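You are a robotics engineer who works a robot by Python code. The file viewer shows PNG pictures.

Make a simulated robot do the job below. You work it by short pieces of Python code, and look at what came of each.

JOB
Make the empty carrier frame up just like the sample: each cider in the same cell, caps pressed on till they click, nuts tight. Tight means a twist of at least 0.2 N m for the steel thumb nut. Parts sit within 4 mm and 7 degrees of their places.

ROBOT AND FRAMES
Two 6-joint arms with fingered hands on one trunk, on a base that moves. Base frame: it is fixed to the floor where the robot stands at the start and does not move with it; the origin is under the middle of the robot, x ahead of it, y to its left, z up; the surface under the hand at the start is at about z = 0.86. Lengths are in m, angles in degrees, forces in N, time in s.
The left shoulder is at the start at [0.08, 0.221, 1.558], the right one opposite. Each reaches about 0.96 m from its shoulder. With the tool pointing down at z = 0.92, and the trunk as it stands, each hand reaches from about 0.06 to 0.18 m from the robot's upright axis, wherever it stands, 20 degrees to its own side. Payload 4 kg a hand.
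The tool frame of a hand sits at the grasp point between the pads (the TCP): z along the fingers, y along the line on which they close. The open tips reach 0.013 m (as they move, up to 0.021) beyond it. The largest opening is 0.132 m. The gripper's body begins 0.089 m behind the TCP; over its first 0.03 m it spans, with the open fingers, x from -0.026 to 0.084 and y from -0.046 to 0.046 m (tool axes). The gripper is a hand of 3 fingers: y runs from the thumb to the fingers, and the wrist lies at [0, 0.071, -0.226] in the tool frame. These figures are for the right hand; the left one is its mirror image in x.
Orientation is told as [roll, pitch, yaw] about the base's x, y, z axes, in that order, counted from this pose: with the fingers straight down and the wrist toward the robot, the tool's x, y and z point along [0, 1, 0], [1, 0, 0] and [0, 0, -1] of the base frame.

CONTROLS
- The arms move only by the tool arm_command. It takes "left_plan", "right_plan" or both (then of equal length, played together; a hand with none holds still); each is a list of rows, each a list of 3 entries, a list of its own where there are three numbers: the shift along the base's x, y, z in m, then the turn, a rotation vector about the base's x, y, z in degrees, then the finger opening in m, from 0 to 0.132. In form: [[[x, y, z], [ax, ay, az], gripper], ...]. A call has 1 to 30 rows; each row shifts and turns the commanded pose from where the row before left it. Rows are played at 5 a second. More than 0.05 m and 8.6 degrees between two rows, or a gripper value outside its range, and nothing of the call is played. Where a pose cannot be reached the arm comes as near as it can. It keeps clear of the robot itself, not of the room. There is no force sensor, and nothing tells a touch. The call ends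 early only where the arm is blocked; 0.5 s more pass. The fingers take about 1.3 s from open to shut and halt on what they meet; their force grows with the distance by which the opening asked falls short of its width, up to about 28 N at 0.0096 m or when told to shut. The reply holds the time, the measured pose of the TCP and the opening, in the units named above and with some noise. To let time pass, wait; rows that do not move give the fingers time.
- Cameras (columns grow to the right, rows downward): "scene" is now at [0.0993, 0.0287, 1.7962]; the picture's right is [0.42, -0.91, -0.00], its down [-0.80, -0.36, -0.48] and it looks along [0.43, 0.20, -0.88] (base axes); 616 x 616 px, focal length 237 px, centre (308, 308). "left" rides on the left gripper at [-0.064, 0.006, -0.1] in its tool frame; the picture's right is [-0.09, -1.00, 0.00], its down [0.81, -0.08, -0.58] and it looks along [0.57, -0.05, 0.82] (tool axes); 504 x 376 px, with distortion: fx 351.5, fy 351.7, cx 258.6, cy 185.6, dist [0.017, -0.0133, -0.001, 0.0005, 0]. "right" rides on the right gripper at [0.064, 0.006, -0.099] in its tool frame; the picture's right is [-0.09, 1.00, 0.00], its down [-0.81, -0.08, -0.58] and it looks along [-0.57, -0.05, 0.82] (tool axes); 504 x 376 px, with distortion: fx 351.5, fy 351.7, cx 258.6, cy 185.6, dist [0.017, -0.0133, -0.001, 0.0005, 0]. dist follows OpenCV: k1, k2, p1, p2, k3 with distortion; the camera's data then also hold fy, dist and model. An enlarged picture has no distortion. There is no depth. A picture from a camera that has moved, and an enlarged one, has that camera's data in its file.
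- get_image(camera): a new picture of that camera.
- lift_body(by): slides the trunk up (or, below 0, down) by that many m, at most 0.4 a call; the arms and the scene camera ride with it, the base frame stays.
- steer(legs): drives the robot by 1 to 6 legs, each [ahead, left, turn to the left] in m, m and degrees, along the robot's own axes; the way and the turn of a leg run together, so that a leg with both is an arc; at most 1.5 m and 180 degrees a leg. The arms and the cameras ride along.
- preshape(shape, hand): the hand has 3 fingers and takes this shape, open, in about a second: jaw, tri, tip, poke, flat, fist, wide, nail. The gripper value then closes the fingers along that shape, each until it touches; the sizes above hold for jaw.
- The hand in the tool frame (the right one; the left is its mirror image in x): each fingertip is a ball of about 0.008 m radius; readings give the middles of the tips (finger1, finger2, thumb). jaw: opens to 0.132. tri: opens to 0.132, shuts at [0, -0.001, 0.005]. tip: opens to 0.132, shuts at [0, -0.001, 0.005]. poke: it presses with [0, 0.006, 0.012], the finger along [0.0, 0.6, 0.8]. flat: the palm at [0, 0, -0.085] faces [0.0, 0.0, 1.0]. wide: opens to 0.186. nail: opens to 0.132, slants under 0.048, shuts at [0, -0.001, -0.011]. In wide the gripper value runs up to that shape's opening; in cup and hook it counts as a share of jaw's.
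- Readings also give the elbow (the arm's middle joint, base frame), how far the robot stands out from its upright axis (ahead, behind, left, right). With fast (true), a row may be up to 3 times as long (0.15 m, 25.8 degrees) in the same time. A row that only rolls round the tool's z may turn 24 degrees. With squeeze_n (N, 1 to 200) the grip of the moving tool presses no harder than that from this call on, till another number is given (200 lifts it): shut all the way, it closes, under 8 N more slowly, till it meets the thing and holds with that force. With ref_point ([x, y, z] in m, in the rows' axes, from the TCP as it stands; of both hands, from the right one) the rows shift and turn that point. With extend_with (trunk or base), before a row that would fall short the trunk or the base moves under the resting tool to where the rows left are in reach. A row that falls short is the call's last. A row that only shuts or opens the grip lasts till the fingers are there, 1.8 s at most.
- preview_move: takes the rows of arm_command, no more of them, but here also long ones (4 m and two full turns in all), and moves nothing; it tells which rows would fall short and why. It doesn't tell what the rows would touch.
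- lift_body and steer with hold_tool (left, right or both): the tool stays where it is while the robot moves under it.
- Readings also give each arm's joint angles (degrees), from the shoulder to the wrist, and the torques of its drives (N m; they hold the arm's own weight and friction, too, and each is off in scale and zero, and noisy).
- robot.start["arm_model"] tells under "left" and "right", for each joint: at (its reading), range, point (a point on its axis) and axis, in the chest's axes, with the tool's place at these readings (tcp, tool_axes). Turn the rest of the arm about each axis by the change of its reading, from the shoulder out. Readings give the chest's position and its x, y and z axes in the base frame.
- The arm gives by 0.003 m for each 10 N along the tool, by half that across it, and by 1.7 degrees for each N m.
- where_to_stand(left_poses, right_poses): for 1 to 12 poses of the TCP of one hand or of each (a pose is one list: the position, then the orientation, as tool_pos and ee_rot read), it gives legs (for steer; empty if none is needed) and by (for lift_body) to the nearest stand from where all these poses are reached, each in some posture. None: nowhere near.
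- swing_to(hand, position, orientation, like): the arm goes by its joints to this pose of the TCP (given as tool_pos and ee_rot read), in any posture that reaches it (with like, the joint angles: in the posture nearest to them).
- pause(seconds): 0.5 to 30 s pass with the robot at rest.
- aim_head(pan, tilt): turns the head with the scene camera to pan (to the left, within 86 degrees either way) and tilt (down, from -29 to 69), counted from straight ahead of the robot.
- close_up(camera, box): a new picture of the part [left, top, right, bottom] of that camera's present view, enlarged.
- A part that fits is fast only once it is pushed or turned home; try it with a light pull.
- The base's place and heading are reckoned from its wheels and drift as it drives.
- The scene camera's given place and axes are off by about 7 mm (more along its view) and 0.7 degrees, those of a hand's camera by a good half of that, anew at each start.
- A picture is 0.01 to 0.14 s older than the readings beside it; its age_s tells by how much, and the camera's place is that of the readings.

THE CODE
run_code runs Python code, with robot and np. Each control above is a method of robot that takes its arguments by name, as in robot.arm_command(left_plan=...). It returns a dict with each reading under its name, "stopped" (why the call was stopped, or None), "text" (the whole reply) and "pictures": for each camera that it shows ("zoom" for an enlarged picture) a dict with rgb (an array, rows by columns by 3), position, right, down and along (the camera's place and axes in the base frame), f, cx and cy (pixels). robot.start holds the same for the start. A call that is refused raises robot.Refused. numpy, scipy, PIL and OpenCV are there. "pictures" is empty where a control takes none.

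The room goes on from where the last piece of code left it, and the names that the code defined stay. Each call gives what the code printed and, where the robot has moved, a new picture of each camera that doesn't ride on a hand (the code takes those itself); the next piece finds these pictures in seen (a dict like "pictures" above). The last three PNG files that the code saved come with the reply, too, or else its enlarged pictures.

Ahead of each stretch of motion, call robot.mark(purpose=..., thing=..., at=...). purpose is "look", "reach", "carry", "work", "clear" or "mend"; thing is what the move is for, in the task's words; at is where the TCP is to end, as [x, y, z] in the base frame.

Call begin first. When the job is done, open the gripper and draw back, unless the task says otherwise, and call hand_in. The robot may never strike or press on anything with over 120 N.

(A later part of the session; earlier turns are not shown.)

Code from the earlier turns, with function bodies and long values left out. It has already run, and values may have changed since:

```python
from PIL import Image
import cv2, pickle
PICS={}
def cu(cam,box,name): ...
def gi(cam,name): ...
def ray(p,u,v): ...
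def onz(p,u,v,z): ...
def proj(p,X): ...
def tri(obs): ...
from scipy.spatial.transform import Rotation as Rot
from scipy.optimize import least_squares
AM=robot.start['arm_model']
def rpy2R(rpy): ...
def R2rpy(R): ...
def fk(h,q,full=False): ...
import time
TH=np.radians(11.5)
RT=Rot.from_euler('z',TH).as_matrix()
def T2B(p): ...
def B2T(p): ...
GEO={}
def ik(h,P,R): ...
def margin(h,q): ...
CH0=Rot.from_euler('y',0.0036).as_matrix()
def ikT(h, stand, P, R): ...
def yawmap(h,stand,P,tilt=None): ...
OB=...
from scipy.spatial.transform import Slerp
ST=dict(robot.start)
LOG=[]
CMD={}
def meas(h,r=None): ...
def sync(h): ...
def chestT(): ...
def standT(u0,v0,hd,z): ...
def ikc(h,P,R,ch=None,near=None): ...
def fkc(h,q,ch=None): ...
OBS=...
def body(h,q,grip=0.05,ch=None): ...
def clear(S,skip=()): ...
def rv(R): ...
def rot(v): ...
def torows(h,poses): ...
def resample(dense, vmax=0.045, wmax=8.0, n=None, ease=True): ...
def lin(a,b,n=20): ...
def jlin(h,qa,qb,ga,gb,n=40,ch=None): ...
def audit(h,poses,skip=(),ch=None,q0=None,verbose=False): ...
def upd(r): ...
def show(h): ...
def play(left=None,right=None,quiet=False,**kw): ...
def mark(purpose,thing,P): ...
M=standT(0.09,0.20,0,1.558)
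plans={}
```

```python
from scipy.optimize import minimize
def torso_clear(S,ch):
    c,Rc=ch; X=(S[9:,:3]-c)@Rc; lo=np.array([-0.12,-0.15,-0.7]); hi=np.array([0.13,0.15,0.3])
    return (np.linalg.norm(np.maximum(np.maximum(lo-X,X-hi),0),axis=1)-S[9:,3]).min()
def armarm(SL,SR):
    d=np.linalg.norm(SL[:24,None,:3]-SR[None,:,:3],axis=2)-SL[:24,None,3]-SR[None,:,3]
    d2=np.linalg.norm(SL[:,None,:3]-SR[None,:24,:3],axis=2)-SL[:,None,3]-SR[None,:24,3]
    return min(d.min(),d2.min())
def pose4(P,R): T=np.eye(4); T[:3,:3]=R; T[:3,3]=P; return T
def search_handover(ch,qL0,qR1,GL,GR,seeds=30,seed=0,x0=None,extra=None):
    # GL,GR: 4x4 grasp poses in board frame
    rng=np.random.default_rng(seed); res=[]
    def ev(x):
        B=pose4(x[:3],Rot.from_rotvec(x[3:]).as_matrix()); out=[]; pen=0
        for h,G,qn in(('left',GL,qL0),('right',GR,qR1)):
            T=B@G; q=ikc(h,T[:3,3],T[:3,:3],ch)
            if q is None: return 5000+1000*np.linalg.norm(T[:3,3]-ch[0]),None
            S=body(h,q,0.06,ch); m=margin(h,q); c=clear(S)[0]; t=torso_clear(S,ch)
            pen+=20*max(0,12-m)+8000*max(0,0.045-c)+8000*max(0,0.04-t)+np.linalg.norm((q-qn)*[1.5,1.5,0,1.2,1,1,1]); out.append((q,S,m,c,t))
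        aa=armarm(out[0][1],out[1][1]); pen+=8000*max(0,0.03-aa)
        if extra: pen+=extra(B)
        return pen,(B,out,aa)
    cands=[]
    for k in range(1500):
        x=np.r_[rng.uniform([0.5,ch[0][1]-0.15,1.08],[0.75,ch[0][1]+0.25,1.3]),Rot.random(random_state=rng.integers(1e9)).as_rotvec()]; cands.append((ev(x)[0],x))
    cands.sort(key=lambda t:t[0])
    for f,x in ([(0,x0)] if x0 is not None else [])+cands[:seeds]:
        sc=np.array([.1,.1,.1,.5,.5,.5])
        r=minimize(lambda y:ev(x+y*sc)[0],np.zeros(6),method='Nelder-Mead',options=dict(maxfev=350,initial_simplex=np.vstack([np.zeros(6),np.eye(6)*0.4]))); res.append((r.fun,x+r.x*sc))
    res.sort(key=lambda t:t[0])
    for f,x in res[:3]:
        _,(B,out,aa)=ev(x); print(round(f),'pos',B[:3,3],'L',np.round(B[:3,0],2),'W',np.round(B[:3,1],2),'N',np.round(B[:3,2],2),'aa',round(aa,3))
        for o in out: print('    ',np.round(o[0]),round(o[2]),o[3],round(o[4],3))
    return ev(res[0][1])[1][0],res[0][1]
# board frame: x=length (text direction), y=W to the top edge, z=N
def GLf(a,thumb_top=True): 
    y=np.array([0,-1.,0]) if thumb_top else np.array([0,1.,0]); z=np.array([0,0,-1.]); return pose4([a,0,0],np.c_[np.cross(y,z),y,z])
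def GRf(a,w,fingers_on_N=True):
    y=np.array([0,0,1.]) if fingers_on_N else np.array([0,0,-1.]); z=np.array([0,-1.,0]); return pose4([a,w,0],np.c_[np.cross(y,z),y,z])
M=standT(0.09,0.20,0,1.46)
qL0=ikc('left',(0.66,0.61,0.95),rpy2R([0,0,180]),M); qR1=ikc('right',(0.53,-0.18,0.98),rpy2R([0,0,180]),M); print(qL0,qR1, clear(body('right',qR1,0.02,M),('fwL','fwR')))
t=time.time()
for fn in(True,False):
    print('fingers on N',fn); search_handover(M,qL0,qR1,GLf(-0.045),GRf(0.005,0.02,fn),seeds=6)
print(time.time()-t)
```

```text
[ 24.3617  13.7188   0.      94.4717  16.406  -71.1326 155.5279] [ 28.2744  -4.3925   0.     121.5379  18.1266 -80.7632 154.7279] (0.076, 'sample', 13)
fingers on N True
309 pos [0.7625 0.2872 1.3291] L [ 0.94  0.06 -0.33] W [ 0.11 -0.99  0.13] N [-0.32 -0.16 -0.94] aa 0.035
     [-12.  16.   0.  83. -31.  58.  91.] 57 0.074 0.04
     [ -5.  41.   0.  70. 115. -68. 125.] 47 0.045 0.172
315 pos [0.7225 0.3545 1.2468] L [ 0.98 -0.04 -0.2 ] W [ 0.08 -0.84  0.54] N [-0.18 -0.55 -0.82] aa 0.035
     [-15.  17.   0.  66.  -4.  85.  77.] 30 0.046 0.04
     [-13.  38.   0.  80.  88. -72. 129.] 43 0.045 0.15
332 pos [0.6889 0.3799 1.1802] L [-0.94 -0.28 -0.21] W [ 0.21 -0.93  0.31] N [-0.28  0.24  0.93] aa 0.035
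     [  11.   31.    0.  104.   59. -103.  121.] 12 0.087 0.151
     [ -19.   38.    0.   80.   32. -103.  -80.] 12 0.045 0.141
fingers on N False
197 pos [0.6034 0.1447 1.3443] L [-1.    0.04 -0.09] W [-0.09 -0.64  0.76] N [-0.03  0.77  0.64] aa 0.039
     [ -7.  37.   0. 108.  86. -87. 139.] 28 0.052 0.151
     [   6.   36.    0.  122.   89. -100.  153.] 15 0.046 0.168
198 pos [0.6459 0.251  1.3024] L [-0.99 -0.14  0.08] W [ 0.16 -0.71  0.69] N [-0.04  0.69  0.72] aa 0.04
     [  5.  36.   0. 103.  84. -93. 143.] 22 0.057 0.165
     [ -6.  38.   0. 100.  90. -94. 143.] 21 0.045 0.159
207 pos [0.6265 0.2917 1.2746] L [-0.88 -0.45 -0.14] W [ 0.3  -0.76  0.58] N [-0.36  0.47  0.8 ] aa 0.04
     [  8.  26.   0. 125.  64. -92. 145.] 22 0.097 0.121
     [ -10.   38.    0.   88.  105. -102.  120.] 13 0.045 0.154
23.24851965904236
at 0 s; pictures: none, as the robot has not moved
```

```python
from scipy.interpolate import PchipInterpolator
def jpath(h,qs,gs,ch=None,n=80):
    qs=np.array(qs,float); s=np.r_[0,np.cumsum(np.linalg.norm(np.diff(qs,axis=0),axis=1))]
    f=PchipInterpolator(s,qs); out=[(*fkc(h,f(t),ch)[:2],float(np.interp(t,s,gs))) for t in np.linspace(0,s[-1],n+1)]
    return out
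def anchor(d,start,end=None):
    # blend small model offsets so that the path starts at the commanded pose and ends on the wanted one
    dP=start[0]-d[0][0]; w=rv(start[1]@d[0][1].T); n=len(d)-1
    eP=np.zeros(3) if end is None else np.array(end[0])-d[-1][0]; ew=np.zeros(3) if end is None else rv(end[1]@d[-1][1].T)
    return [(P+dP*(1-i/n)+eP*i/n,rot(w*(1-i/n)+ew*i/n)@R,g) for i,(P,R,g) in enumerate(d)]
plans={}
qs=dict(left=[ST['left_joint angles'],[0,32,0,66,0,-110,5],[24,22,0,110,18,-98,155]],right=[ST['right_joint angles'],[0,32,0,68,0,-110,0],[-2,27,0,95,25,-102,60],[3,22,0,112,50,-92,150]])
gs=dict(left=[.132,.12,.085],right=[.132,.12,.08,.045])
for h in qs:
    d=anchor(jpath(h,qs[h],gs[h]),CMD[h]); plans[h]=resample(d,n=30); audit(h,plans[h]); 
    print([clear(body(h,ikc(h,P,R),g))[:2] for P,R,g in plans[h][::3]]); print(plans[h][-1][0],R2rpy(plans[h][-1][1])); print([np.round(p[0],3).tolist() for p in plans[h][:6]])
r=robot.preview_move(left_plan=torows('left',plans['left']),right_plan=torows('right',plans['right'])); print(r['text'])
print(max(np.linalg.norm(x[1]) for h in plans for x in torows(h,plans[h])))
```

```text
left 30 rows; joint margin (np.float64(1.2), 0) max dq 8.1 clear ((0.022, 'gtray', 25), 0) q end [ 24.  22.   0. 110.  18. -98. 155.]
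[(0.022, 'gtray'), (0.061, 'gtray'), (0.11, 'sample'), (0.104, 'shelf'), (0.102, 'sample'), (0.1, 'sample'), (0.1, 'sample'), (0.1, 'sample'), (0.1, 'sample'), (0.102, 'sample')]
[0.6263 0.2834 1.1972] [ -1.7292  -2.5007 160.16  ]
[[0.647, 0.094, 0.95], [0.676, 0.089, 0.97], [0.701, 0.086, 0.994], [0.723, 0.084, 1.022], [0.741, 0.086, 1.051], [0.754, 0.092, 1.078]]
right 30 rows; joint margin (np.float64(0.8), 0) max dq 7.1 clear ((-0.022, 'fwR', 22), 0) q end [  3.  22.   0. 112.  50. -92. 150.]
[(-0.022, 'fwR'), (0.023, 'fwR'), (0.038, 'fwR'), (0.052, 'side'), (0.06, 'side'), (0.072, 'side'), (0.072, 'side'), (0.067, 'side'), (0.06, 'side'), (0.05, 'side')]
[ 0.5585 -0.229   1.2506] [  -8.4758   20.3866 -140.7395]
[[0.557, -0.339, 0.95], [0.583, -0.344, 0.968], [0.606, -0.349, 0.99], [0.627, -0.353, 1.015], [0.646, -0.357, 1.043], [0.662, -0.359, 1.072]]
every row is in reach
left fingertips at the last pose, as now bent (base frame): [[0.484, 0.425, 1.197], [0.481, 0.401, 1.196], [0.63, 0.392, 1.191]]
right fingertips at the last pose, as now bent (base frame): [[0.558, -0.172, 1.22], [0.539, -0.158, 1.223], [0.637, -0.057, 1.274]]
7.141130090475572
at 0 s; pictures: scene
```

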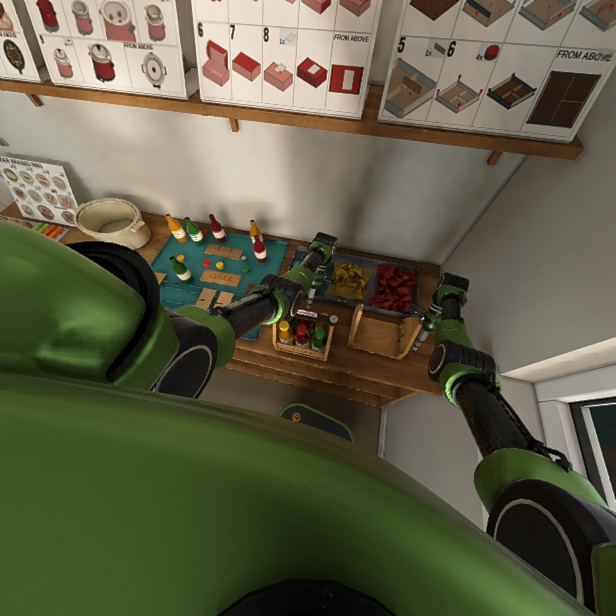

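```python
PICS['S0']=robot.start['pictures']['scene']
mark('reach','first board (side rail)',plans['left'][-1][0])
r=play(**plans); print(r['text'])
p=cu('scene',[255,275,358,378],'s1_sample'); p=cu('scene',[335,275,438,378],'s1_frame'); p=cu('scene',[140,200,300,360],'s1_tray')
```

```text
left P [0.625  0.2841 1.1972] rpy [ -1.9  -2.5 160.3] err mm [-1.3  0.7 -0. ] rot [ 0.2 -0.1  0.1] grip 0.0844 q [23.9, 21.5, 0.0, 111.3, 17.8, -98.5, 155.2] tq [0.24, 11.75, 0.4, 5.67, 0.11, 0.17, 0.02]
right P [ 0.5564 -0.2292  1.2513] rpy [  -8.2   20.4 -140.5] err mm [-2.2 -0.2  0.7] rot [-0.2 -0.2  0.1] grip 0.0434 q [3.3, 21.8, 0.0, 113.1, 50.3, -92.6, 150.1] tq [-2.57, 10.48, -0.36, 7.4, 0.4, 0.36, 0.02]
clock: 7.2
left_tool_pos: [0.5558, 0.403, 1.1972]
left_ee_rot: [-1.9, -2.5, 171.8]
left_grip_width: 0.0844
left_shape: jaw
left_fingertips: [[-0.0121, 0.0511, 0.0046], [0.012, 0.051, 0.0048], [-0.0002, -0.0534, 0.0045]]
left_joint angles: [23.9, 21.5, 0.0, 111.3, 17.8, -98.5, 155.2]
left_joint torques: [0.24, 11.75, 0.4, 5.67, 0.11, 0.17, 0.02]
left_elbow: [0.2405, 0.2923, 1.2249]
right_tool_pos: [0.5909, -0.1137, 1.2513]
right_ee_rot: [-8.2, 20.4, -129.0]
right_grip_width: 0.0434
right_shape: jaw
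right_fingertips: [[0.0119, 0.0308, 0.0052], [-0.0118, 0.0311, 0.0049], [0.0002, -0.0305, 0.0055]]
right_joint angles: [3.3, 21.8, 0.0, 113.1, 50.3, -92.6, 150.1]
right_joint torques: [-2.57, 10.48, -0.36, 7.4, 0.4, 0.36, 0.02]
right_elbow: [0.2533, -0.2321, 1.2239]
left joints allow a turn about the tool's z of: [40.0, -20.0]
right joints allow a turn about the tool's z of: [20.0, -50.0]
trunk travel left (down, up): [-0.811, 0.029]
robot x, y, heading: [0.0021, 0.0006, -0.1]
stands out: [0.653, 0.29, 0.488, 0.301]
chest position: [0.0038, 0.0017, 1.5585]
chest axes: [[1.0, 0.0, -0.0026], [0.0, 1.0, -0.0005], [0.0026, 0.0005, 1.0]]
head pan, tilt: [24.5, 61.2]
at 7 s; pictures: scene, s1_sample.png, s1_frame.png, s1_tray.png
```

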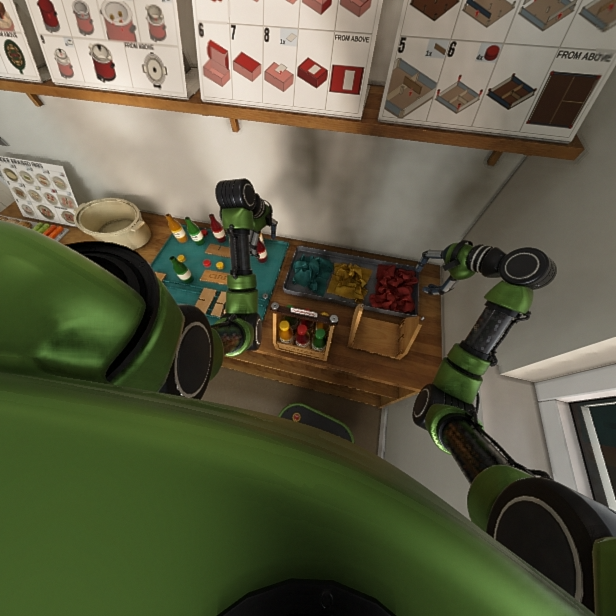

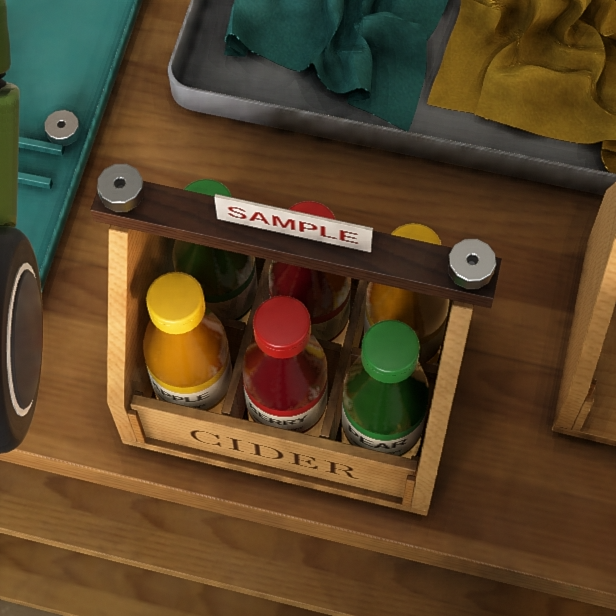

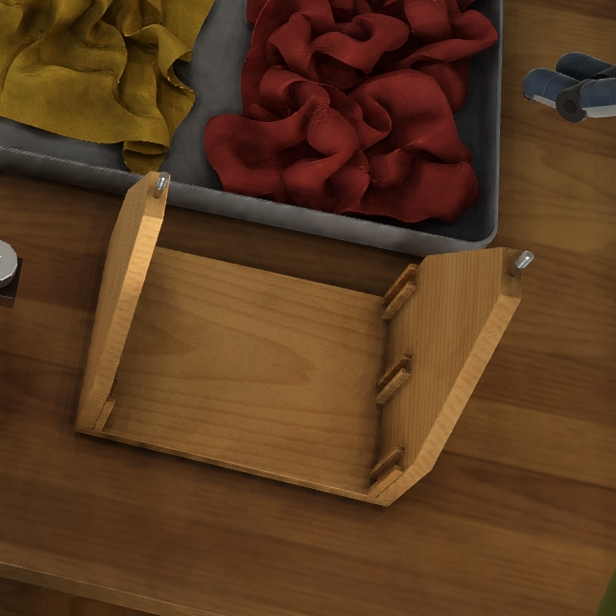

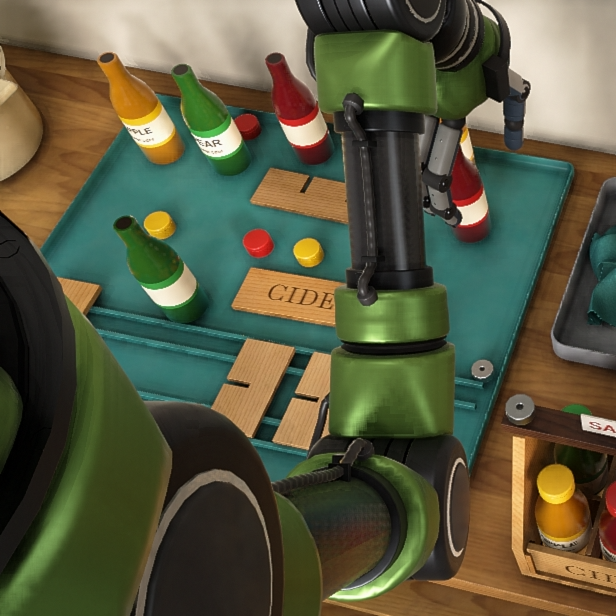

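```python
p=gi('left','L1'); p=gi('right','R1')
p=cu('scene',[415,240,475,300],'s1_rh')
```

```text
at 7 s; pictures: L1.png, R1.png, s1_rh.png
```

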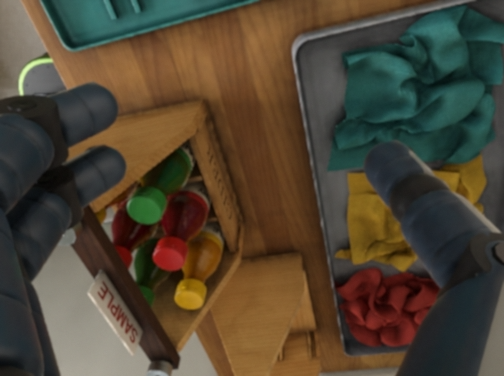

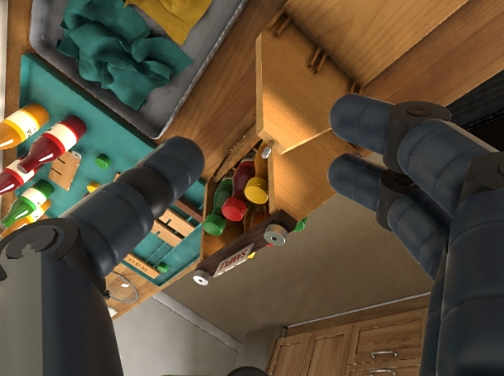

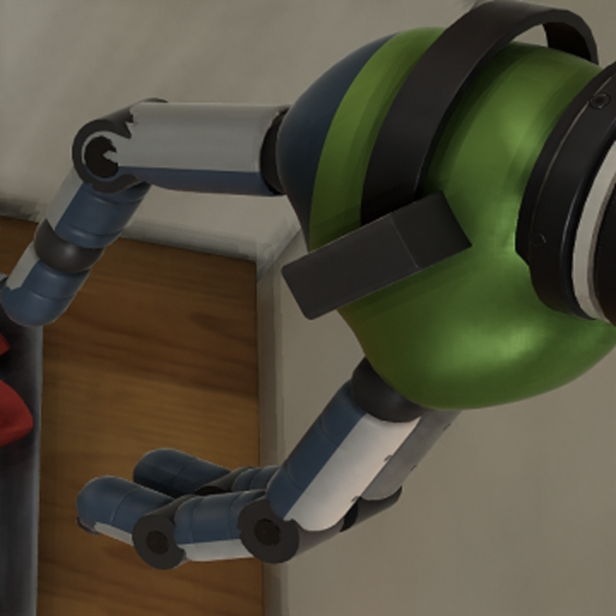

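```python
def leg_to(u0,v0,hd=0):
    x,y,a=ST['robot x, y, heading']; tgt=T2B([u0,v0,0])[:2]; da=np.degrees(TH)+hd-a
    d=Rot.from_euler('z',-(a+da/2),degrees=True).as_matrix()[:2,:2]@(tgt-np.array([x,y]))
    d=d/np.sinc(np.radians(da/2)/np.pi)
    return [float(d[0]),float(d[1]),float(da)]
def drive(u0,v0,hd=0,**kw):
    old=ST['robot x, y, heading']; r=robot.steer(legs=[leg_to(u0,v0,hd)],**kw); upd(r)
    for h in('left','right'): sync(h)
    x,y,a=ST['robot x, y, heading']; print('base T',B2T([x,y,0])[:2],a-np.degrees(TH)); return r
STAND0_PICS=list(PICS)
print(leg_to(0.075,0.2))
mark('reach','first board (side rail)',(0.66,0.6,1.2))
r=drive(0.075,0.20); print(r['text'])
```

```text
[0.05234493869488783, 0.20651943364455336, 11.6]
base T [0.0734 0.1931] 0.0
clock: 9.8
left_tool_pos: [0.4975, 0.7082, 1.1984]
left_ee_rot: [-1.7, -2.7, -176.8]
left_grip_width: 0.0844
left_shape: jaw
left_fingertips: [[-0.0121, 0.0511, 0.0046], [0.012, 0.051, 0.0048], [-0.0002, -0.0534, 0.0045]]
left_joint angles: [24.0, 21.7, 0.0, 111.2, 18.0, -98.8, 155.4]
left_joint torques: [-0.44, 11.84, 0.36, 5.96, 0.07, 0.26, 0.01]
left_elbow: [0.2079, 0.5359, 1.2228]
right_tool_pos: [0.6352, 0.2097, 1.2526]
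right_ee_rot: [-8.2, 20.4, -117.6]
right_grip_width: 0.0434
right_shape: jaw
right_fingertips: [[0.0119, 0.0308, 0.0052], [-0.0118, 0.0311, 0.0049], [0.0002, -0.0305, 0.0055]]
right_joint angles: [3.3, 21.8, 0.0, 113.1, 50.3, -92.6, 150.1]
right_joint torques: [-2.39, 10.11, -0.57, 6.84, 0.49, 0.61, -0.1]
right_elbow: [0.328, 0.0288, 1.2248]
trunk travel left (down, up): [-0.811, 0.029]
robot x, y, heading: [0.0334, 0.2039, 11.5]
stands out: [0.652, 0.29, 0.487, 0.302]
chest position: [0.0359, 0.206, 1.5584]
chest axes: [[0.9804, 0.197, -0.0026], [-0.197, 0.9804, 0.0003], [0.0026, 0.0002, 1.0]]
head pan, tilt: [24.5, 61.2]
at 10 s; pictures: scene
```

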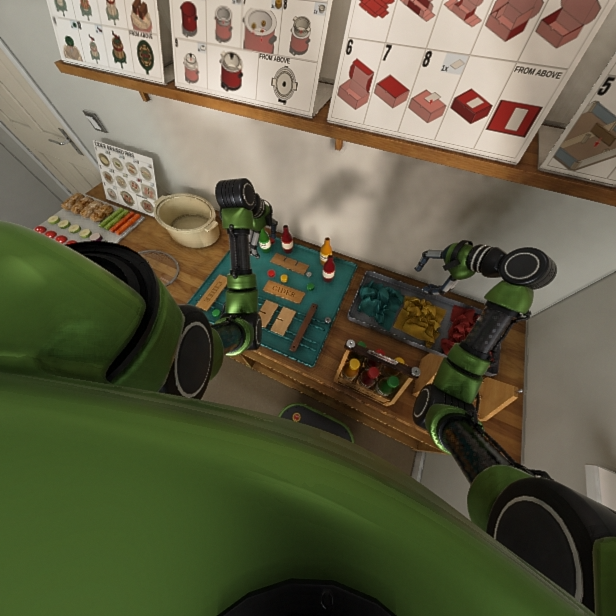

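```python
PICS['S2']=seen['scene']
p=cu('scene',[245,268,348,371],'s2_tray1'); p=cu('scene',[248,215,351,318],'s2_tray2'); p=cu('scene',[180,250,260,330],'s2_tray3')
```

```text
at 10 s; pictures: s2_tray1.png, s2_tray2.png, s2_tray3.png
```

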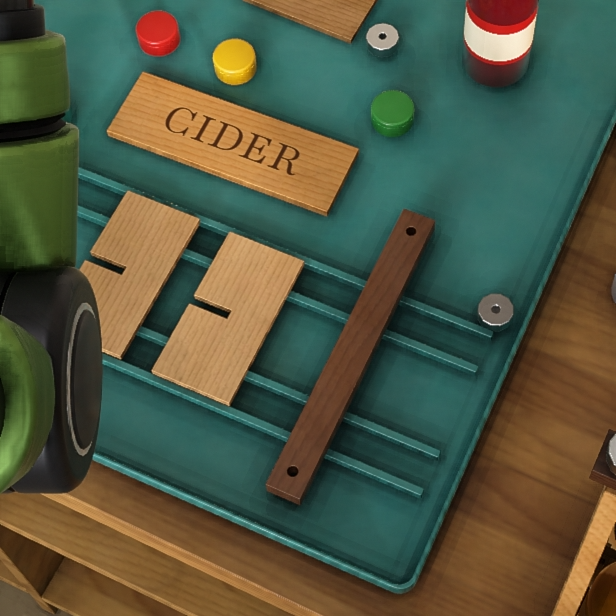

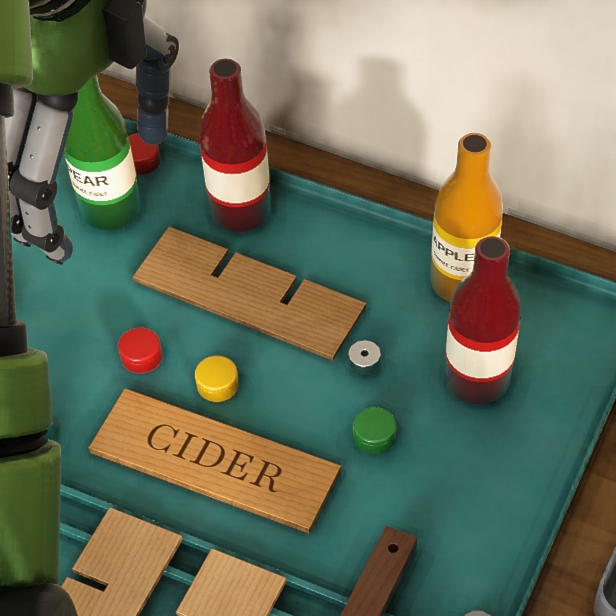

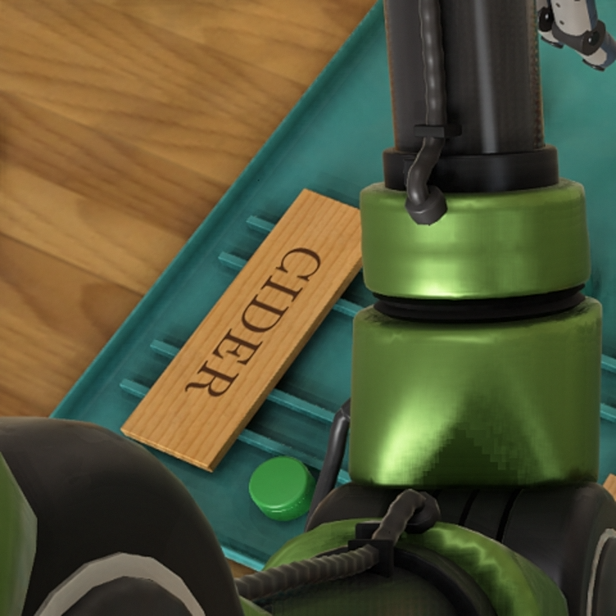

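```python
p=cu('scene',[325,320,428,423],'s2_sample'); p=gi('left','L2'); p=gi('right','R2')
```

```text
at 10 s; pictures: s2_sample.png, L2.png, R2.png
```

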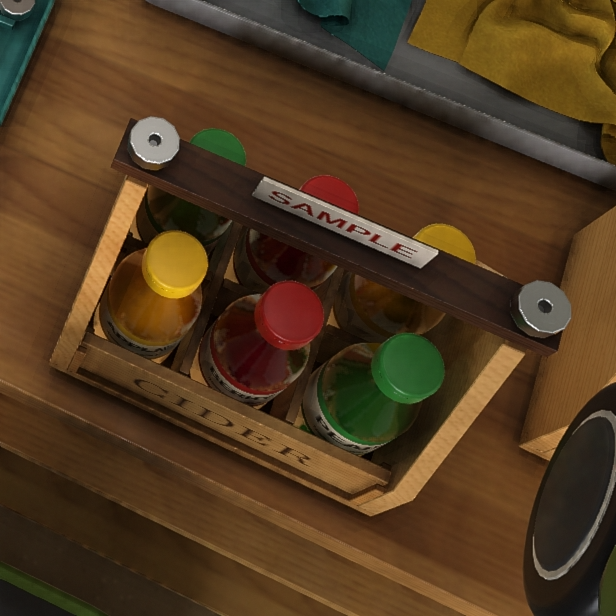

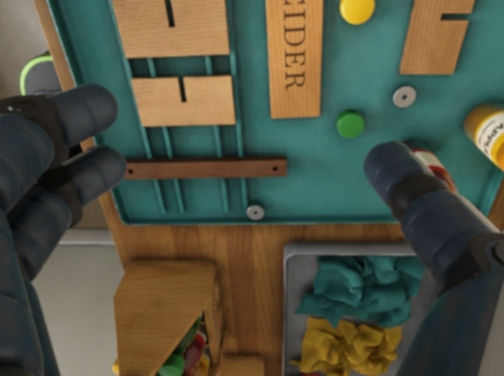

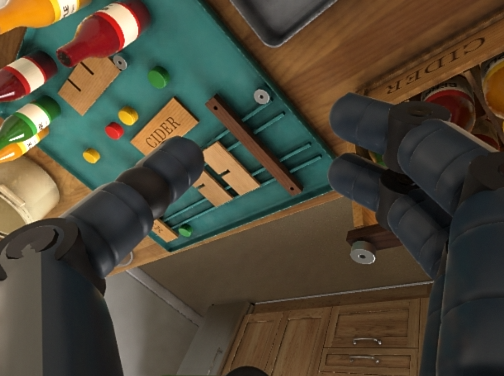

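```python
STAND=1
for n in PICS:
    PICS[n].setdefault('stand',0 if n in STAND0_PICS else 1)
    PICS[n].setdefault('cam','left' if n[0]=='L' else 'right' if n[0]=='R' else 'scene')
def cu(cam,box,name,save=True):
    r=robot.close_up(camera=cam,box=[int(round(b)) for b in box]); p=r['pictures']['zoom']; p['cam']=cam; p['stand']=STAND; p['st']={k:v for k,v in r.items() if k not in('pictures','text')}; p['ST']=dict(ST); PICS[name]=p
    if save: Image.fromarray(p['rgb']).save(name+'.png')
    return p
def gi(cam,name,save=True):
    r=robot.get_image(camera=cam); p=r['pictures'][cam]; p['cam']=cam; p['stand']=STAND; p['st']={k:v for k,v in r.items() if k not in('pictures','text')}; p['ST']=dict(ST); PICS[name]=p
    if save: Image.fromarray(p['rgb']).save(name+'.png')
    return p
p=cu('left',[110,50,340,230],'L2a'); print(p['rgb'].shape,p['st'])
p=cu('left',[260,0,490,172],'L2b')
p=cu('right',[50,30,320,230],'R2a')
for n in('L2','L2a','L2b','R2','R2a','s2_tray1','s2_tray2'): print(n,[PICS[n][k] for k in('position','along','f','cx','cy')])
```

```text
(376, 504, 3) {'stopped': None, '2.10 times; it has an f, cx and cy of its own': ''}
L2 [array([0.493 , 0.7702, 1.3011]), array([ 0.0442, -0.5465, -0.8363]), 351.5, 258.6, 185.6]
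L2a [array([0.493 , 0.7702, 1.3011]), array([ 0.0442, -0.5465, -0.8363]), 737.6, 322.2, 283.2]
L2b [array([0.493 , 0.7702, 1.3011]), array([ 0.0442, -0.5465, -0.8363]), 772.7, -2.4, 405.6]
R2 [array([0.6877, 0.1411, 1.3336]), array([-0.4656,  0.5862, -0.663 ]), 351.5, 258.6, 185.6]
R2a [array([0.6877, 0.1411, 1.3336]), array([-0.4656,  0.5862, -0.663 ]), 657.8, 389.1, 291.5]
s2_tray1 [array([0.1223, 0.252 , 1.7963]), array([ 0.3874,  0.2819, -0.8777]), 1416.1, 376.8, 239.2]
s2_tray2 [array([0.1223, 0.252 , 1.7963]), array([ 0.3874,  0.2819, -0.8777]), 1416.1, 358.8, 556.2]
at 10 s; pictures: L2a.png, L2b.png, R2a.png
```

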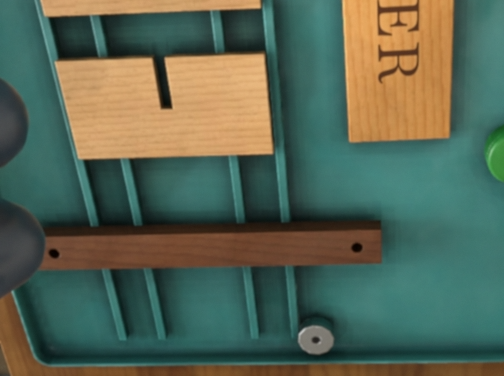

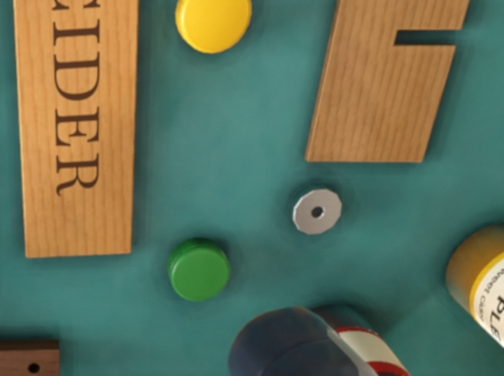

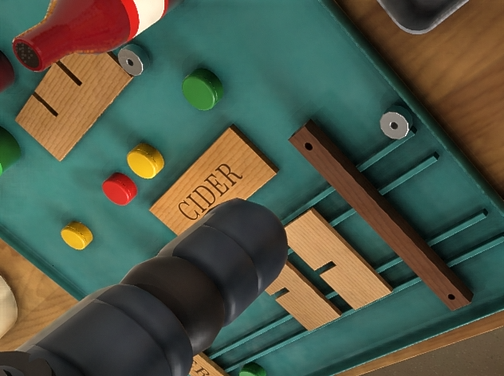

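```python
from scipy.ndimage import map_coordinates, gaussian_filter
CAL={c:np.zeros(6) for c in('scene','left','right')}   # shift (camera axes), turn (camera axes, rad)
def camT(p,cal=None):
    if isinstance(p,str): p=PICS[p]
    c=(cal or CAL)[p['cam']]
    R=RT.T@np.array([p['right'],p['down'],p['along']]).T; U,_,Vt=np.linalg.svd(R); R=U@Vt
    o=B2T(p['position'])+R@c[:3]; R=R@Rot.from_rotvec(c[3:]).as_matrix()
    q=dict(p); q.update(position=o,right=R[:,0],down=R[:,1],along=R[:,2]); return q
def pj(n,X): return proj(camT(n),X)
def oz(n,u,v,z): return onz(camT(n),u,v,z)
def tr(obs): return tri([(camT(n),u,v) for n,u,v in obs])
def overlay(n,segs=(),pts=(),circles=(),out='o.png',scale=2,box=None,color=(0,255,255)):
    im=PICS[n]['rgb']; x0=y0=0
    if box is not None: x0,y0,x1,y1=[int(b) for b in box]; im=im[y0:y1,x0:x1]
    im=cv2.resize(im,None,fx=scale,fy=scale,interpolation=cv2.INTER_CUBIC).copy()
    f=lambda p:tuple(int(round(((a-b+0.5)*scale-0.5)*16)) for a,b in zip(p,(x0,y0)))
    c=camT(n)
    for s in segs:
        s=np.array(s)
        if ((s-c['position'])@c['along']).min()<0.01: continue
        P=pj(n,s)
        for a,b in zip(P[:-1],P[1:]): cv2.line(im,f(a),f(b),color,1,cv2.LINE_AA,4)
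    for X in pts: cv2.circle(im,f(pj(n,X) if len(X)==3 else X),24,(255,0,255),-1,cv2.LINE_AA,4)
    for X,r in circles:
        d=np.array(X)-c['position']; D=np.linalg.norm(d); d/=D; a=np.cross(d,[0.3,0.5,0.8]); a/=np.linalg.norm(a); b=np.cross(d,a); rr=r/np.sqrt(1-(r/D)**2)
        P=pj(n,np.array([X+rr*(a*np.cos(t)+b*np.sin(t)) for t in np.linspace(0,2*np.pi,60)]))
        for a,b in zip(P[:-1],P[1:]): cv2.line(im,f(a),f(b),(255,255,0),1,cv2.LINE_AA,4)
    if out: Image.fromarray(im).save(out)
    return im
for n,h,r in(('L0','left',robot.start),('L1','left',LOG[0]),('L2','left',LOG[1]),('R0','right',robot.start),('R1','right',LOG[0]),('R2','right',LOG[1])):
    P,R=meas(h,r); c=camT(n); Rc=np.array([c['right'],c['down'],c['along']]).T
    print(n,R.T@(c['position']-P),np.round(rv(R.T@Rc),2))
def tips(h,r=None):
    r=r or ST; P,R=meas(h,r); return [P+R@np.array(t) for t in r[h+'_fingertips']]
overlay('L2',circles=[(t,0.008) for t in tips('left')],out='o1.png'); overlay('R2',circles=[(t,0.008) for t in tips('right')],out='o2.png');
```

```text
L0 [-0.0633  0.0063 -0.0996] [-26.6   29.06 -92.08]
L1 [-0.0649  0.0059 -0.101 ] [-26.46  29.03 -92.09]
L2 [-0.0652  0.0059 -0.1006] [-26.51  29.1  -91.95]
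R0 [ 0.0656  0.007  -0.0996] [-26.5  -29.17  91.87]
R1 [ 0.0653  0.0036 -0.0987] [-26.6  -29.19  92.03]
R2 [ 0.0649  0.0059 -0.0989] [-26.57 -29.17  92.03]
at 10 s; pictures: o1.png, o2.png
```

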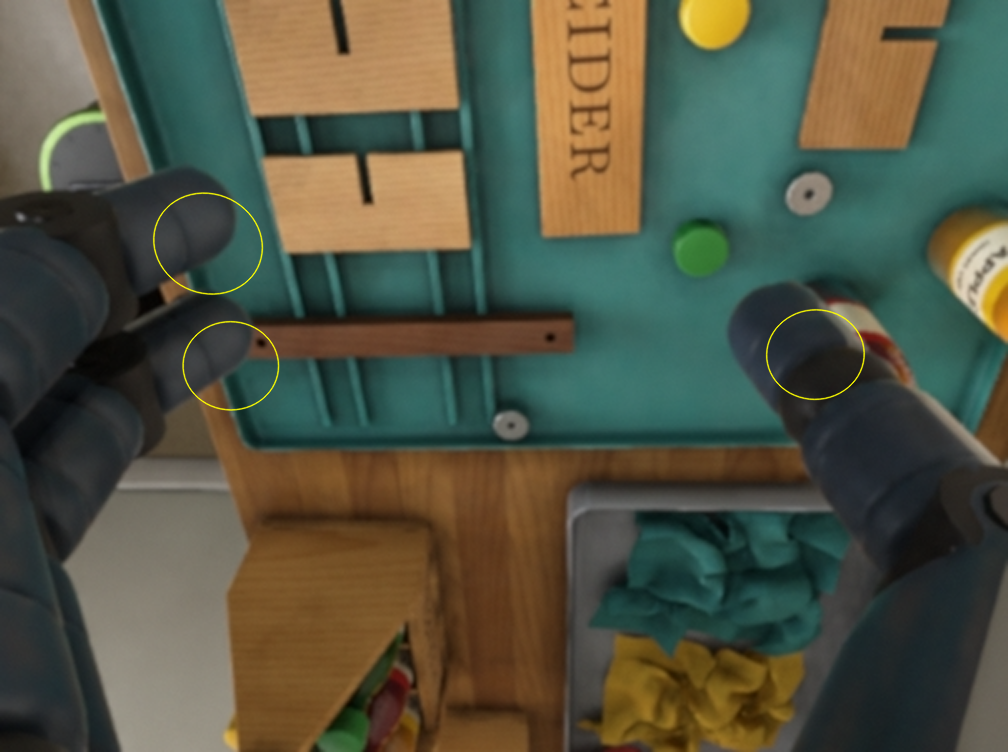

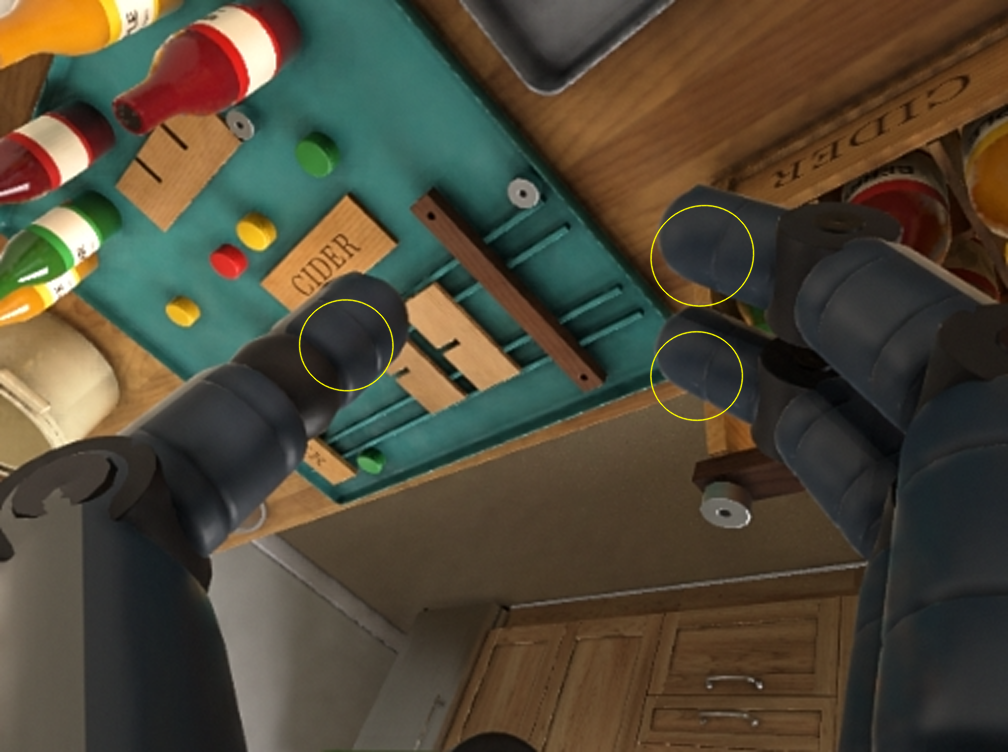

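```python
def gray(n): return PICS[n]['rgb'].astype(float)@np.array([.3,.5,.2])
def blob(n,u,v,r=7,sign=-1):
    g=gaussian_filter(gray(n),0.7)*sign
    for _ in range(4):
        ys,xs=np.mgrid[int(v-r-1):int(v+r+2),int(u-r-1):int(u+r+2)]; ok=(ys>=0)&(ys<g.shape[0])&(xs>=0)&(xs<g.shape[1]); ys,xs=ys[ok],xs[ok]
        d=np.hypot(xs-u,ys-v); val=g[ys,xs]; bg=np.median(val[(d>r-1.5)&(d<=r+0.5)]); top=val[d<r*0.7].max()
        w=np.clip((val-bg)/(top-bg)-0.3,0,0.35)*(d<=r); u,v=(w*xs).sum()/w.sum(),(w*ys).sum()/w.sum()
    return u,v
def edgepts(n,a,b,w=4,m=30,t0=0.1,t1=0.9,sig=0.8):
    im=PICS[n]['rgb'].astype(float); a=np.array(a,float); b=np.array(b,float); d=(b-a)/np.linalg.norm(b-a); nn=np.array([-d[1],d[0]]); s=np.arange(-w-2,w+2.01,0.25); out=[]
    for t in np.linspace(t0,t1,m):
        c=a+(b-a)*t
        if not(3<c[0]<im.shape[1]-3 and 3<c[1]<im.shape[0]-3): continue
        pr=np.mean([[map_coordinates(im[...,k],[(c+d*e)[1]+s*nn[1],(c+d*e)[0]+s*nn[0]],order=1,mode='nearest') for k in range(3)] for e in(-1,0,1)],0)
        gr=np.linalg.norm(gaussian_filter(pr,(0,sig*4),order=(0,1)),axis=0); gr[np.abs(s)>w]=0; i=gr.argmax(); out.append(c+nn*s[i])
    return np.array(out)
def fitline(P):
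    w=np.ones(len(P))
    for _ in range(8):
        c=(P*w[:,None]).sum(0)/w.sum(); _,_,Vt=np.linalg.svd((P-c)*np.sqrt(w)[:,None]); r=(P-c)@Vt[1]; w=1/(1+(r/0.4)**2)
    return c,Vt[0]
def corner(n,a,c,b,w=3):
    (c1,d1),(c2,d2)=fitline(edgepts(n,a,c,w)),fitline(edgepts(n,c,b,w)); t=np.linalg.solve(np.c_[d1,-d2],c2-c1); return tuple(c1+d1*t[0])
def montage(items,out='m.png',r=20,scale=5,cols=5):
    tiles=[]
    for n,u,v in items:
        im=PICS[n]['rgb']; A=np.array([[scale,0,(r-u)*scale],[0,scale,(r-v)*scale]],float)
        t=cv2.warpAffine(im,A,(2*r*scale,2*r*scale),flags=cv2.INTER_CUBIC); cv2.circle(t,(r*scale,r*scale),2,(255,0,255),-1); cv2.putText(t,n,(2,12),0,0.4,(255,255,0)); tiles.append(t)
    while len(tiles)%cols: tiles.append(np.zeros_like(tiles[0]))
    Image.fromarray(np.vstack([np.hstack(tiles[i:i+cols]) for i in range(0,len(tiles),cols)])).save(out)
PT={}
def addblobs(k,L):
    for n,u,v,r in L: PT.setdefault(k,[]).append((n,*blob(n,u,v,r)))
addblobs('nut1',[('s_tray1',559,347,7),('s2_tray2',364,353,8),('L2b',317,212,11),('R2a',131,62,7)])
addblobs('nut2',[('s1_sample',61,124,9),('s2_tray1',495,309,9),('L2a',315,340,9),('R2a',395,125,8),('L0',312,348,6)])
addblobs('hfar',[('s_tray2',390,337,9),('s2_tray1',410,231,9),('L2a',356,247,9),('R2a',308,146,7)])
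addblobs('hnear',[('s2_tray1',292,471,10),('L2a',54,253,9),('R2a',451,297,6)])
addblobs('snL',[('s1_sample',120,183,11),('s2_sample',154,140,13),('R2',362,256,5),('R1',200,279,3)])
addblobs('snR',[('s1_sample',472,260,12),('s2_sample',544,306,14),('R1',276,237,4)])
def addcorn(k,L):
    for n,a,c,b in L: PT.setdefault(k,[]).append((n,*corner(n,a,c,b)))
addcorn('r1TR',[('s_tray1',(329,417),(547,452),(523,514)),('s2_tray1',(143,72),(359,149),(327,211)),('L2b',(138,0),(131,254),(26,258)),('R2a',(277,173),(231,126),(150,208))])
addcorn('r1TL',[('s_tray1',(547,452),(329,417),(300,477)),('s2_tray1',(359,149),(143,72),(108,131)),('R2a',(231,126),(150,208),(175,235))])
addcorn('ldTR',[('s_tray1',(495,291),(558,302),(534,352)),('s2_tray2',(305,280),(366,303),(334,355)),('L2b',(455,46),(422,162),(309,161))])
addcorn('ldTL',[('s_tray1',(418,272),(361,262),(329,313)),('s2_tray2',(226,248),(170,227),(134,274)),('R2a',(16,119),(60,160),(120,95))])
addcorn('cd2a',[('s2_tray1',(232,232),(305,262),(232,401)),('L2a',(265,53),(273,153),(79,159)),('R2a',(391,290),(314,208),(288,225))])
montage([o for k in PT for o in PT[k]],cols=7,r=14)
for k in PT: print(k,tr([o for o in PT[k] if PICS[o[0]]['stand']==1]))
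```

```text
nut1 (array([0.7952, 0.5017, 0.8698]), [0.0067, 0.0056, 0.0035])
nut2 (array([0.6031, 0.3272, 0.8731]), [0.0077, 0.008, 0.0051])
hfar (array([0.6349, 0.4079, 0.8782]), [0.0071, 0.0074, 0.0046])
hnear (array([0.431 , 0.4082, 0.8795]), [0.0074, 0.0088, 0.0055])
snL (array([0.4548, 0.2046, 1.1004]), [0.0041, 0.0041])
snR (array([ 0.5681, -0.0809,  0.8211]), [0.0])
r1TR (array([0.6939, 0.4771, 0.8627]), [0.0069, 0.0066, 0.0042])
r1TL (array([0.6944, 0.6685, 0.8593]), [0.0037, 0.0037])
ldTR (array([0.8436, 0.5259, 0.8719]), [0.004, 0.004])
ldTL (array([0.806 , 0.6802, 0.9008]), [0.0235, 0.0235])
cd2a (array([0.5842, 0.4719, 0.8697]), [0.0069, 0.0075, 0.0046])
at 10 s; pictures: m.png
```

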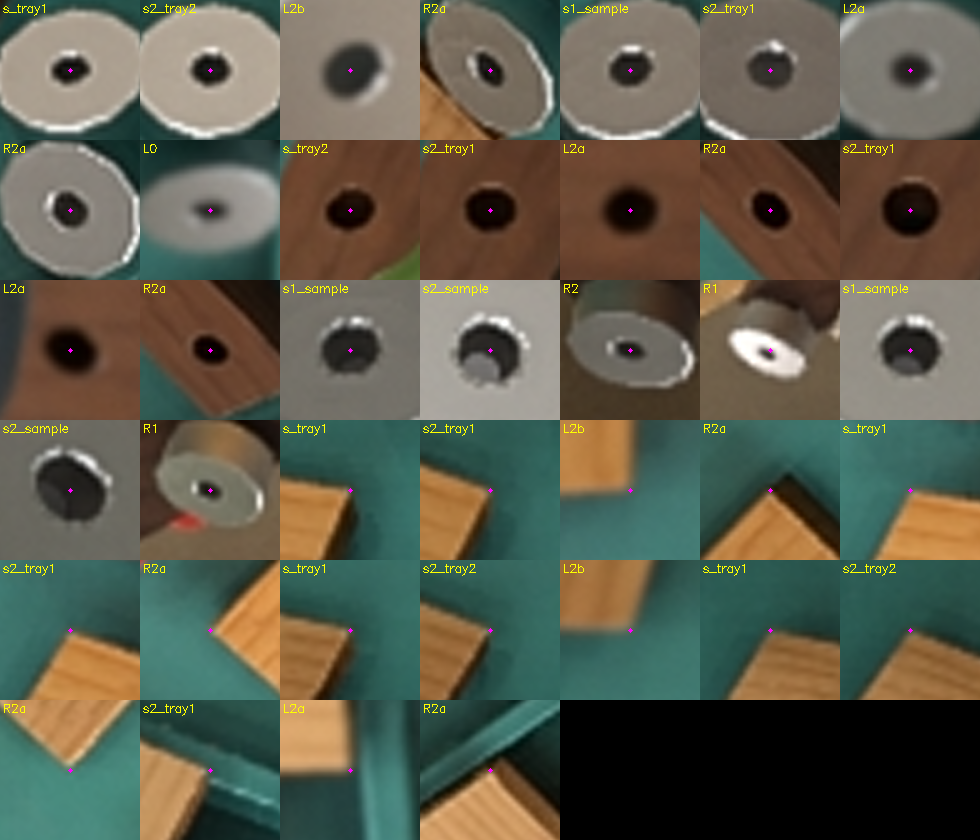

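```python
PT['ldTL']=PT['ldTL'][:2]; addcorn('ldTL',[('R2a',(36,96),(16,119),(60,160))])
# more points: studs and frame corners, bottle mouths
addblobs('b3m',[('s_tray1',366,91,14),('s2_tray2',226,68,15)])
addblobs('b5m',[('s2_tray2',475,142,14),('a',420,105,8)])
DRIFT={0:np.zeros(3),1:np.zeros(3)}; REF=1
def camW(n,cal,drift):
    q=camT(n,cal); d=drift[q['stand']]; Rz=Rot.from_euler('z',d[2]).as_matrix()
    q.update(position=Rz@q['position']+np.array([d[0],d[1],0]),right=Rz@q['right'],down=Rz@q['down'],along=Rz@q['along']); return q
XW={}
def bundle(keys=None,extra=None,verbose=True):
    keys=keys or [k for k in PT if len(PT[k])>=2]; stands=[s for s in DRIFT if s!=REF]
    X0=np.array([XW[k] if k in XW else tri([(camW(n,CAL,DRIFT),u,v) for n,u,v in PT[k]])[0] for k in keys])
    x0=np.r_[CAL['scene'],CAL['left'],CAL['right'],np.ravel([DRIFT[s] for s in stands]),X0.ravel()]; ns=18+3*len(stands)
    byp={}
    for i,k in enumerate(keys):
        for n,u,v in PT[k]: byp.setdefault(n,[]).append((i,u,v))
    def unpack(x):
        cal=dict(scene=x[:6],left=x[6:12],right=x[12:18]); dr={REF:np.zeros(3)}; dr.update({s:x[18+3*i:21+3*i] for i,s in enumerate(stands)}); return cal,dr,x[ns:].reshape(-1,3)
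    def f(x):
        cal,dr,X=unpack(x); r=[]
        for n,L in byp.items():
            L=np.array(L); r.append((np.atleast_2d(proj(camW(n,cal,dr),X[L[:,0].astype(int)]))-L[:,1:]).ravel()/0.7)
        r.append(x[:6]/np.array([.004,.004,.006,.008,.008,.008])); r.append(x[6:18]/np.tile([.0025,.0025,.0035,.0045,.0045,.0045],2)); r.append(x[18:ns]/np.tile([.01,.01,.02],len(stands)))
        if extra: r.append(np.array(extra(dict(zip(keys,X)),cal)))
        return np.concatenate(r)
    s=least_squares(f,x0,loss='soft_l1',f_scale=2,x_scale=0.001); cal,dr,X=unpack(s.x); CAL.update({k:v.copy() for k,v in cal.items()}); DRIFT.update(dr); XW.update(dict(zip(keys,X)))
    sd=np.sqrt(np.diag(np.linalg.inv(s.jac.T@s.jac)))
    for i,c in enumerate(('scene','left','right')): print(c,np.round(cal[c][:3]*1000,1),np.round(np.degrees(cal[c][3:]),2),'sd',np.round(sd[6*i:6*i+3]*1000,1),np.round(np.degrees(sd[6*i+3:6*i+6]),2))
    print('drift',dr)
    if verbose:
        for i,k in enumerate(keys): print(k,X[i],np.round(sd[ns+3*i:ns+3*i+3]*1000,1),[(n,round(float(np.linalg.norm(proj(camW(n,cal,dr),X[i])-[u,v])),1)) for n,u,v in PT[k]])
bundle()
overlay('L2',circles=[(t,0.008) for t in tips('left')],out='o1.png'); overlay('R2',circles=[(t,0.008) for t in tips('right')],out='o2.png');
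```

```text
scene [-0.8  1.9 -8.6] [-0.24  0.06  0.55] sd [2.4 3.  4.9] [0.17 0.11 0.18]
left [4.8 1.2 3.7] [-0.14  0.34 -0.19] sd [1.8 2.1 2.5] [0.23 0.25 0.2 ]
right [0.2 0.8 1. ] [-0.3  -0.23 -0.16] sd [1.7 2.  2.4] [0.18 0.16 0.19]
drift {1: array([0., 0., 0.]), 0: array([-0.0011, -0.0014,  0.0001])}
nut1 [0.794  0.5003 0.8737] [1.  1.7 3.7] [('s_tray1', 0.1), ('s2_tray2', 0.1), ('L2b', 0.1), ('R2a', 0.2)]
nut2 [0.6034 0.3264 0.8735] [1.  1.  3.5] [('s1_sample', 0.1), ('s2_tray1', 0.1), ('L2a', 0.1), ('R2a', 0.1), ('L0', 0.1)]
hfar [0.6351 0.407  0.8797] [0.8 1.2 3.5] [('s_tray2', 0.1), ('s2_tray1', 0.0), ('L2a', 0.1), ('R2a', 0.1)]
hnear [0.4312 0.4072 0.8798] [1.7 1.3 3.5] [('s2_tray1', 0.2), ('L2a', 0.0), ('R2a', 0.3)]
snL [0.4501 0.2048 1.099 ] [1.7 1.3 2.5] [('s1_sample', 0.4), ('s2_sample', 0.4), ('R2', 0.4), ('R1', 0.5)]
snR [0.4453 0.0011 1.0991] [2.1 2.2 2.5] [('s1_sample', 0.2), ('s2_sample', 0.1), ('R1', 0.8)]
r1TR [0.6936 0.4759 0.8657] [0.7 1.5 3.6] [('s_tray1', 0.1), ('s2_tray1', 0.2), ('L2b', 0.1), ('R2a', 0.1)]
r1TL [0.6903 0.6654 0.8657] [1.1 2.6 3.9] [('s_tray1', 0.1), ('s2_tray1', 0.1), ('R2a', 0.1)]
ldTR [0.8492 0.5228 0.8634] [1.4 1.9 4. ] [('s_tray1', 0.3), ('s2_tray2', 0.1), ('L2b', 0.2)]
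ldTL [0.8572 0.7128 0.8633] [1.7 3.1 4.1] [('s_tray1', 0.1), ('s2_tray2', 0.1), ('R2a', 0.2)]
cd2a [0.5844 0.4708 0.8716] [1.  1.4 3.5] [('s2_tray1', 0.2), ('L2a', 0.1), ('R2a', 0.0)]
b3m [0.8976 0.6633 1.0171] [3.9 3.7 5.1] [('s_tray1', 0.2), ('s2_tray2', 0.2)]
b5m [0.9052 0.459  1.0192] [4.7 2.4 5.6] [('s2_tray2', 0.0), ('a', 0.1)]
at 10 s; pictures: o1.png, o2.png
```

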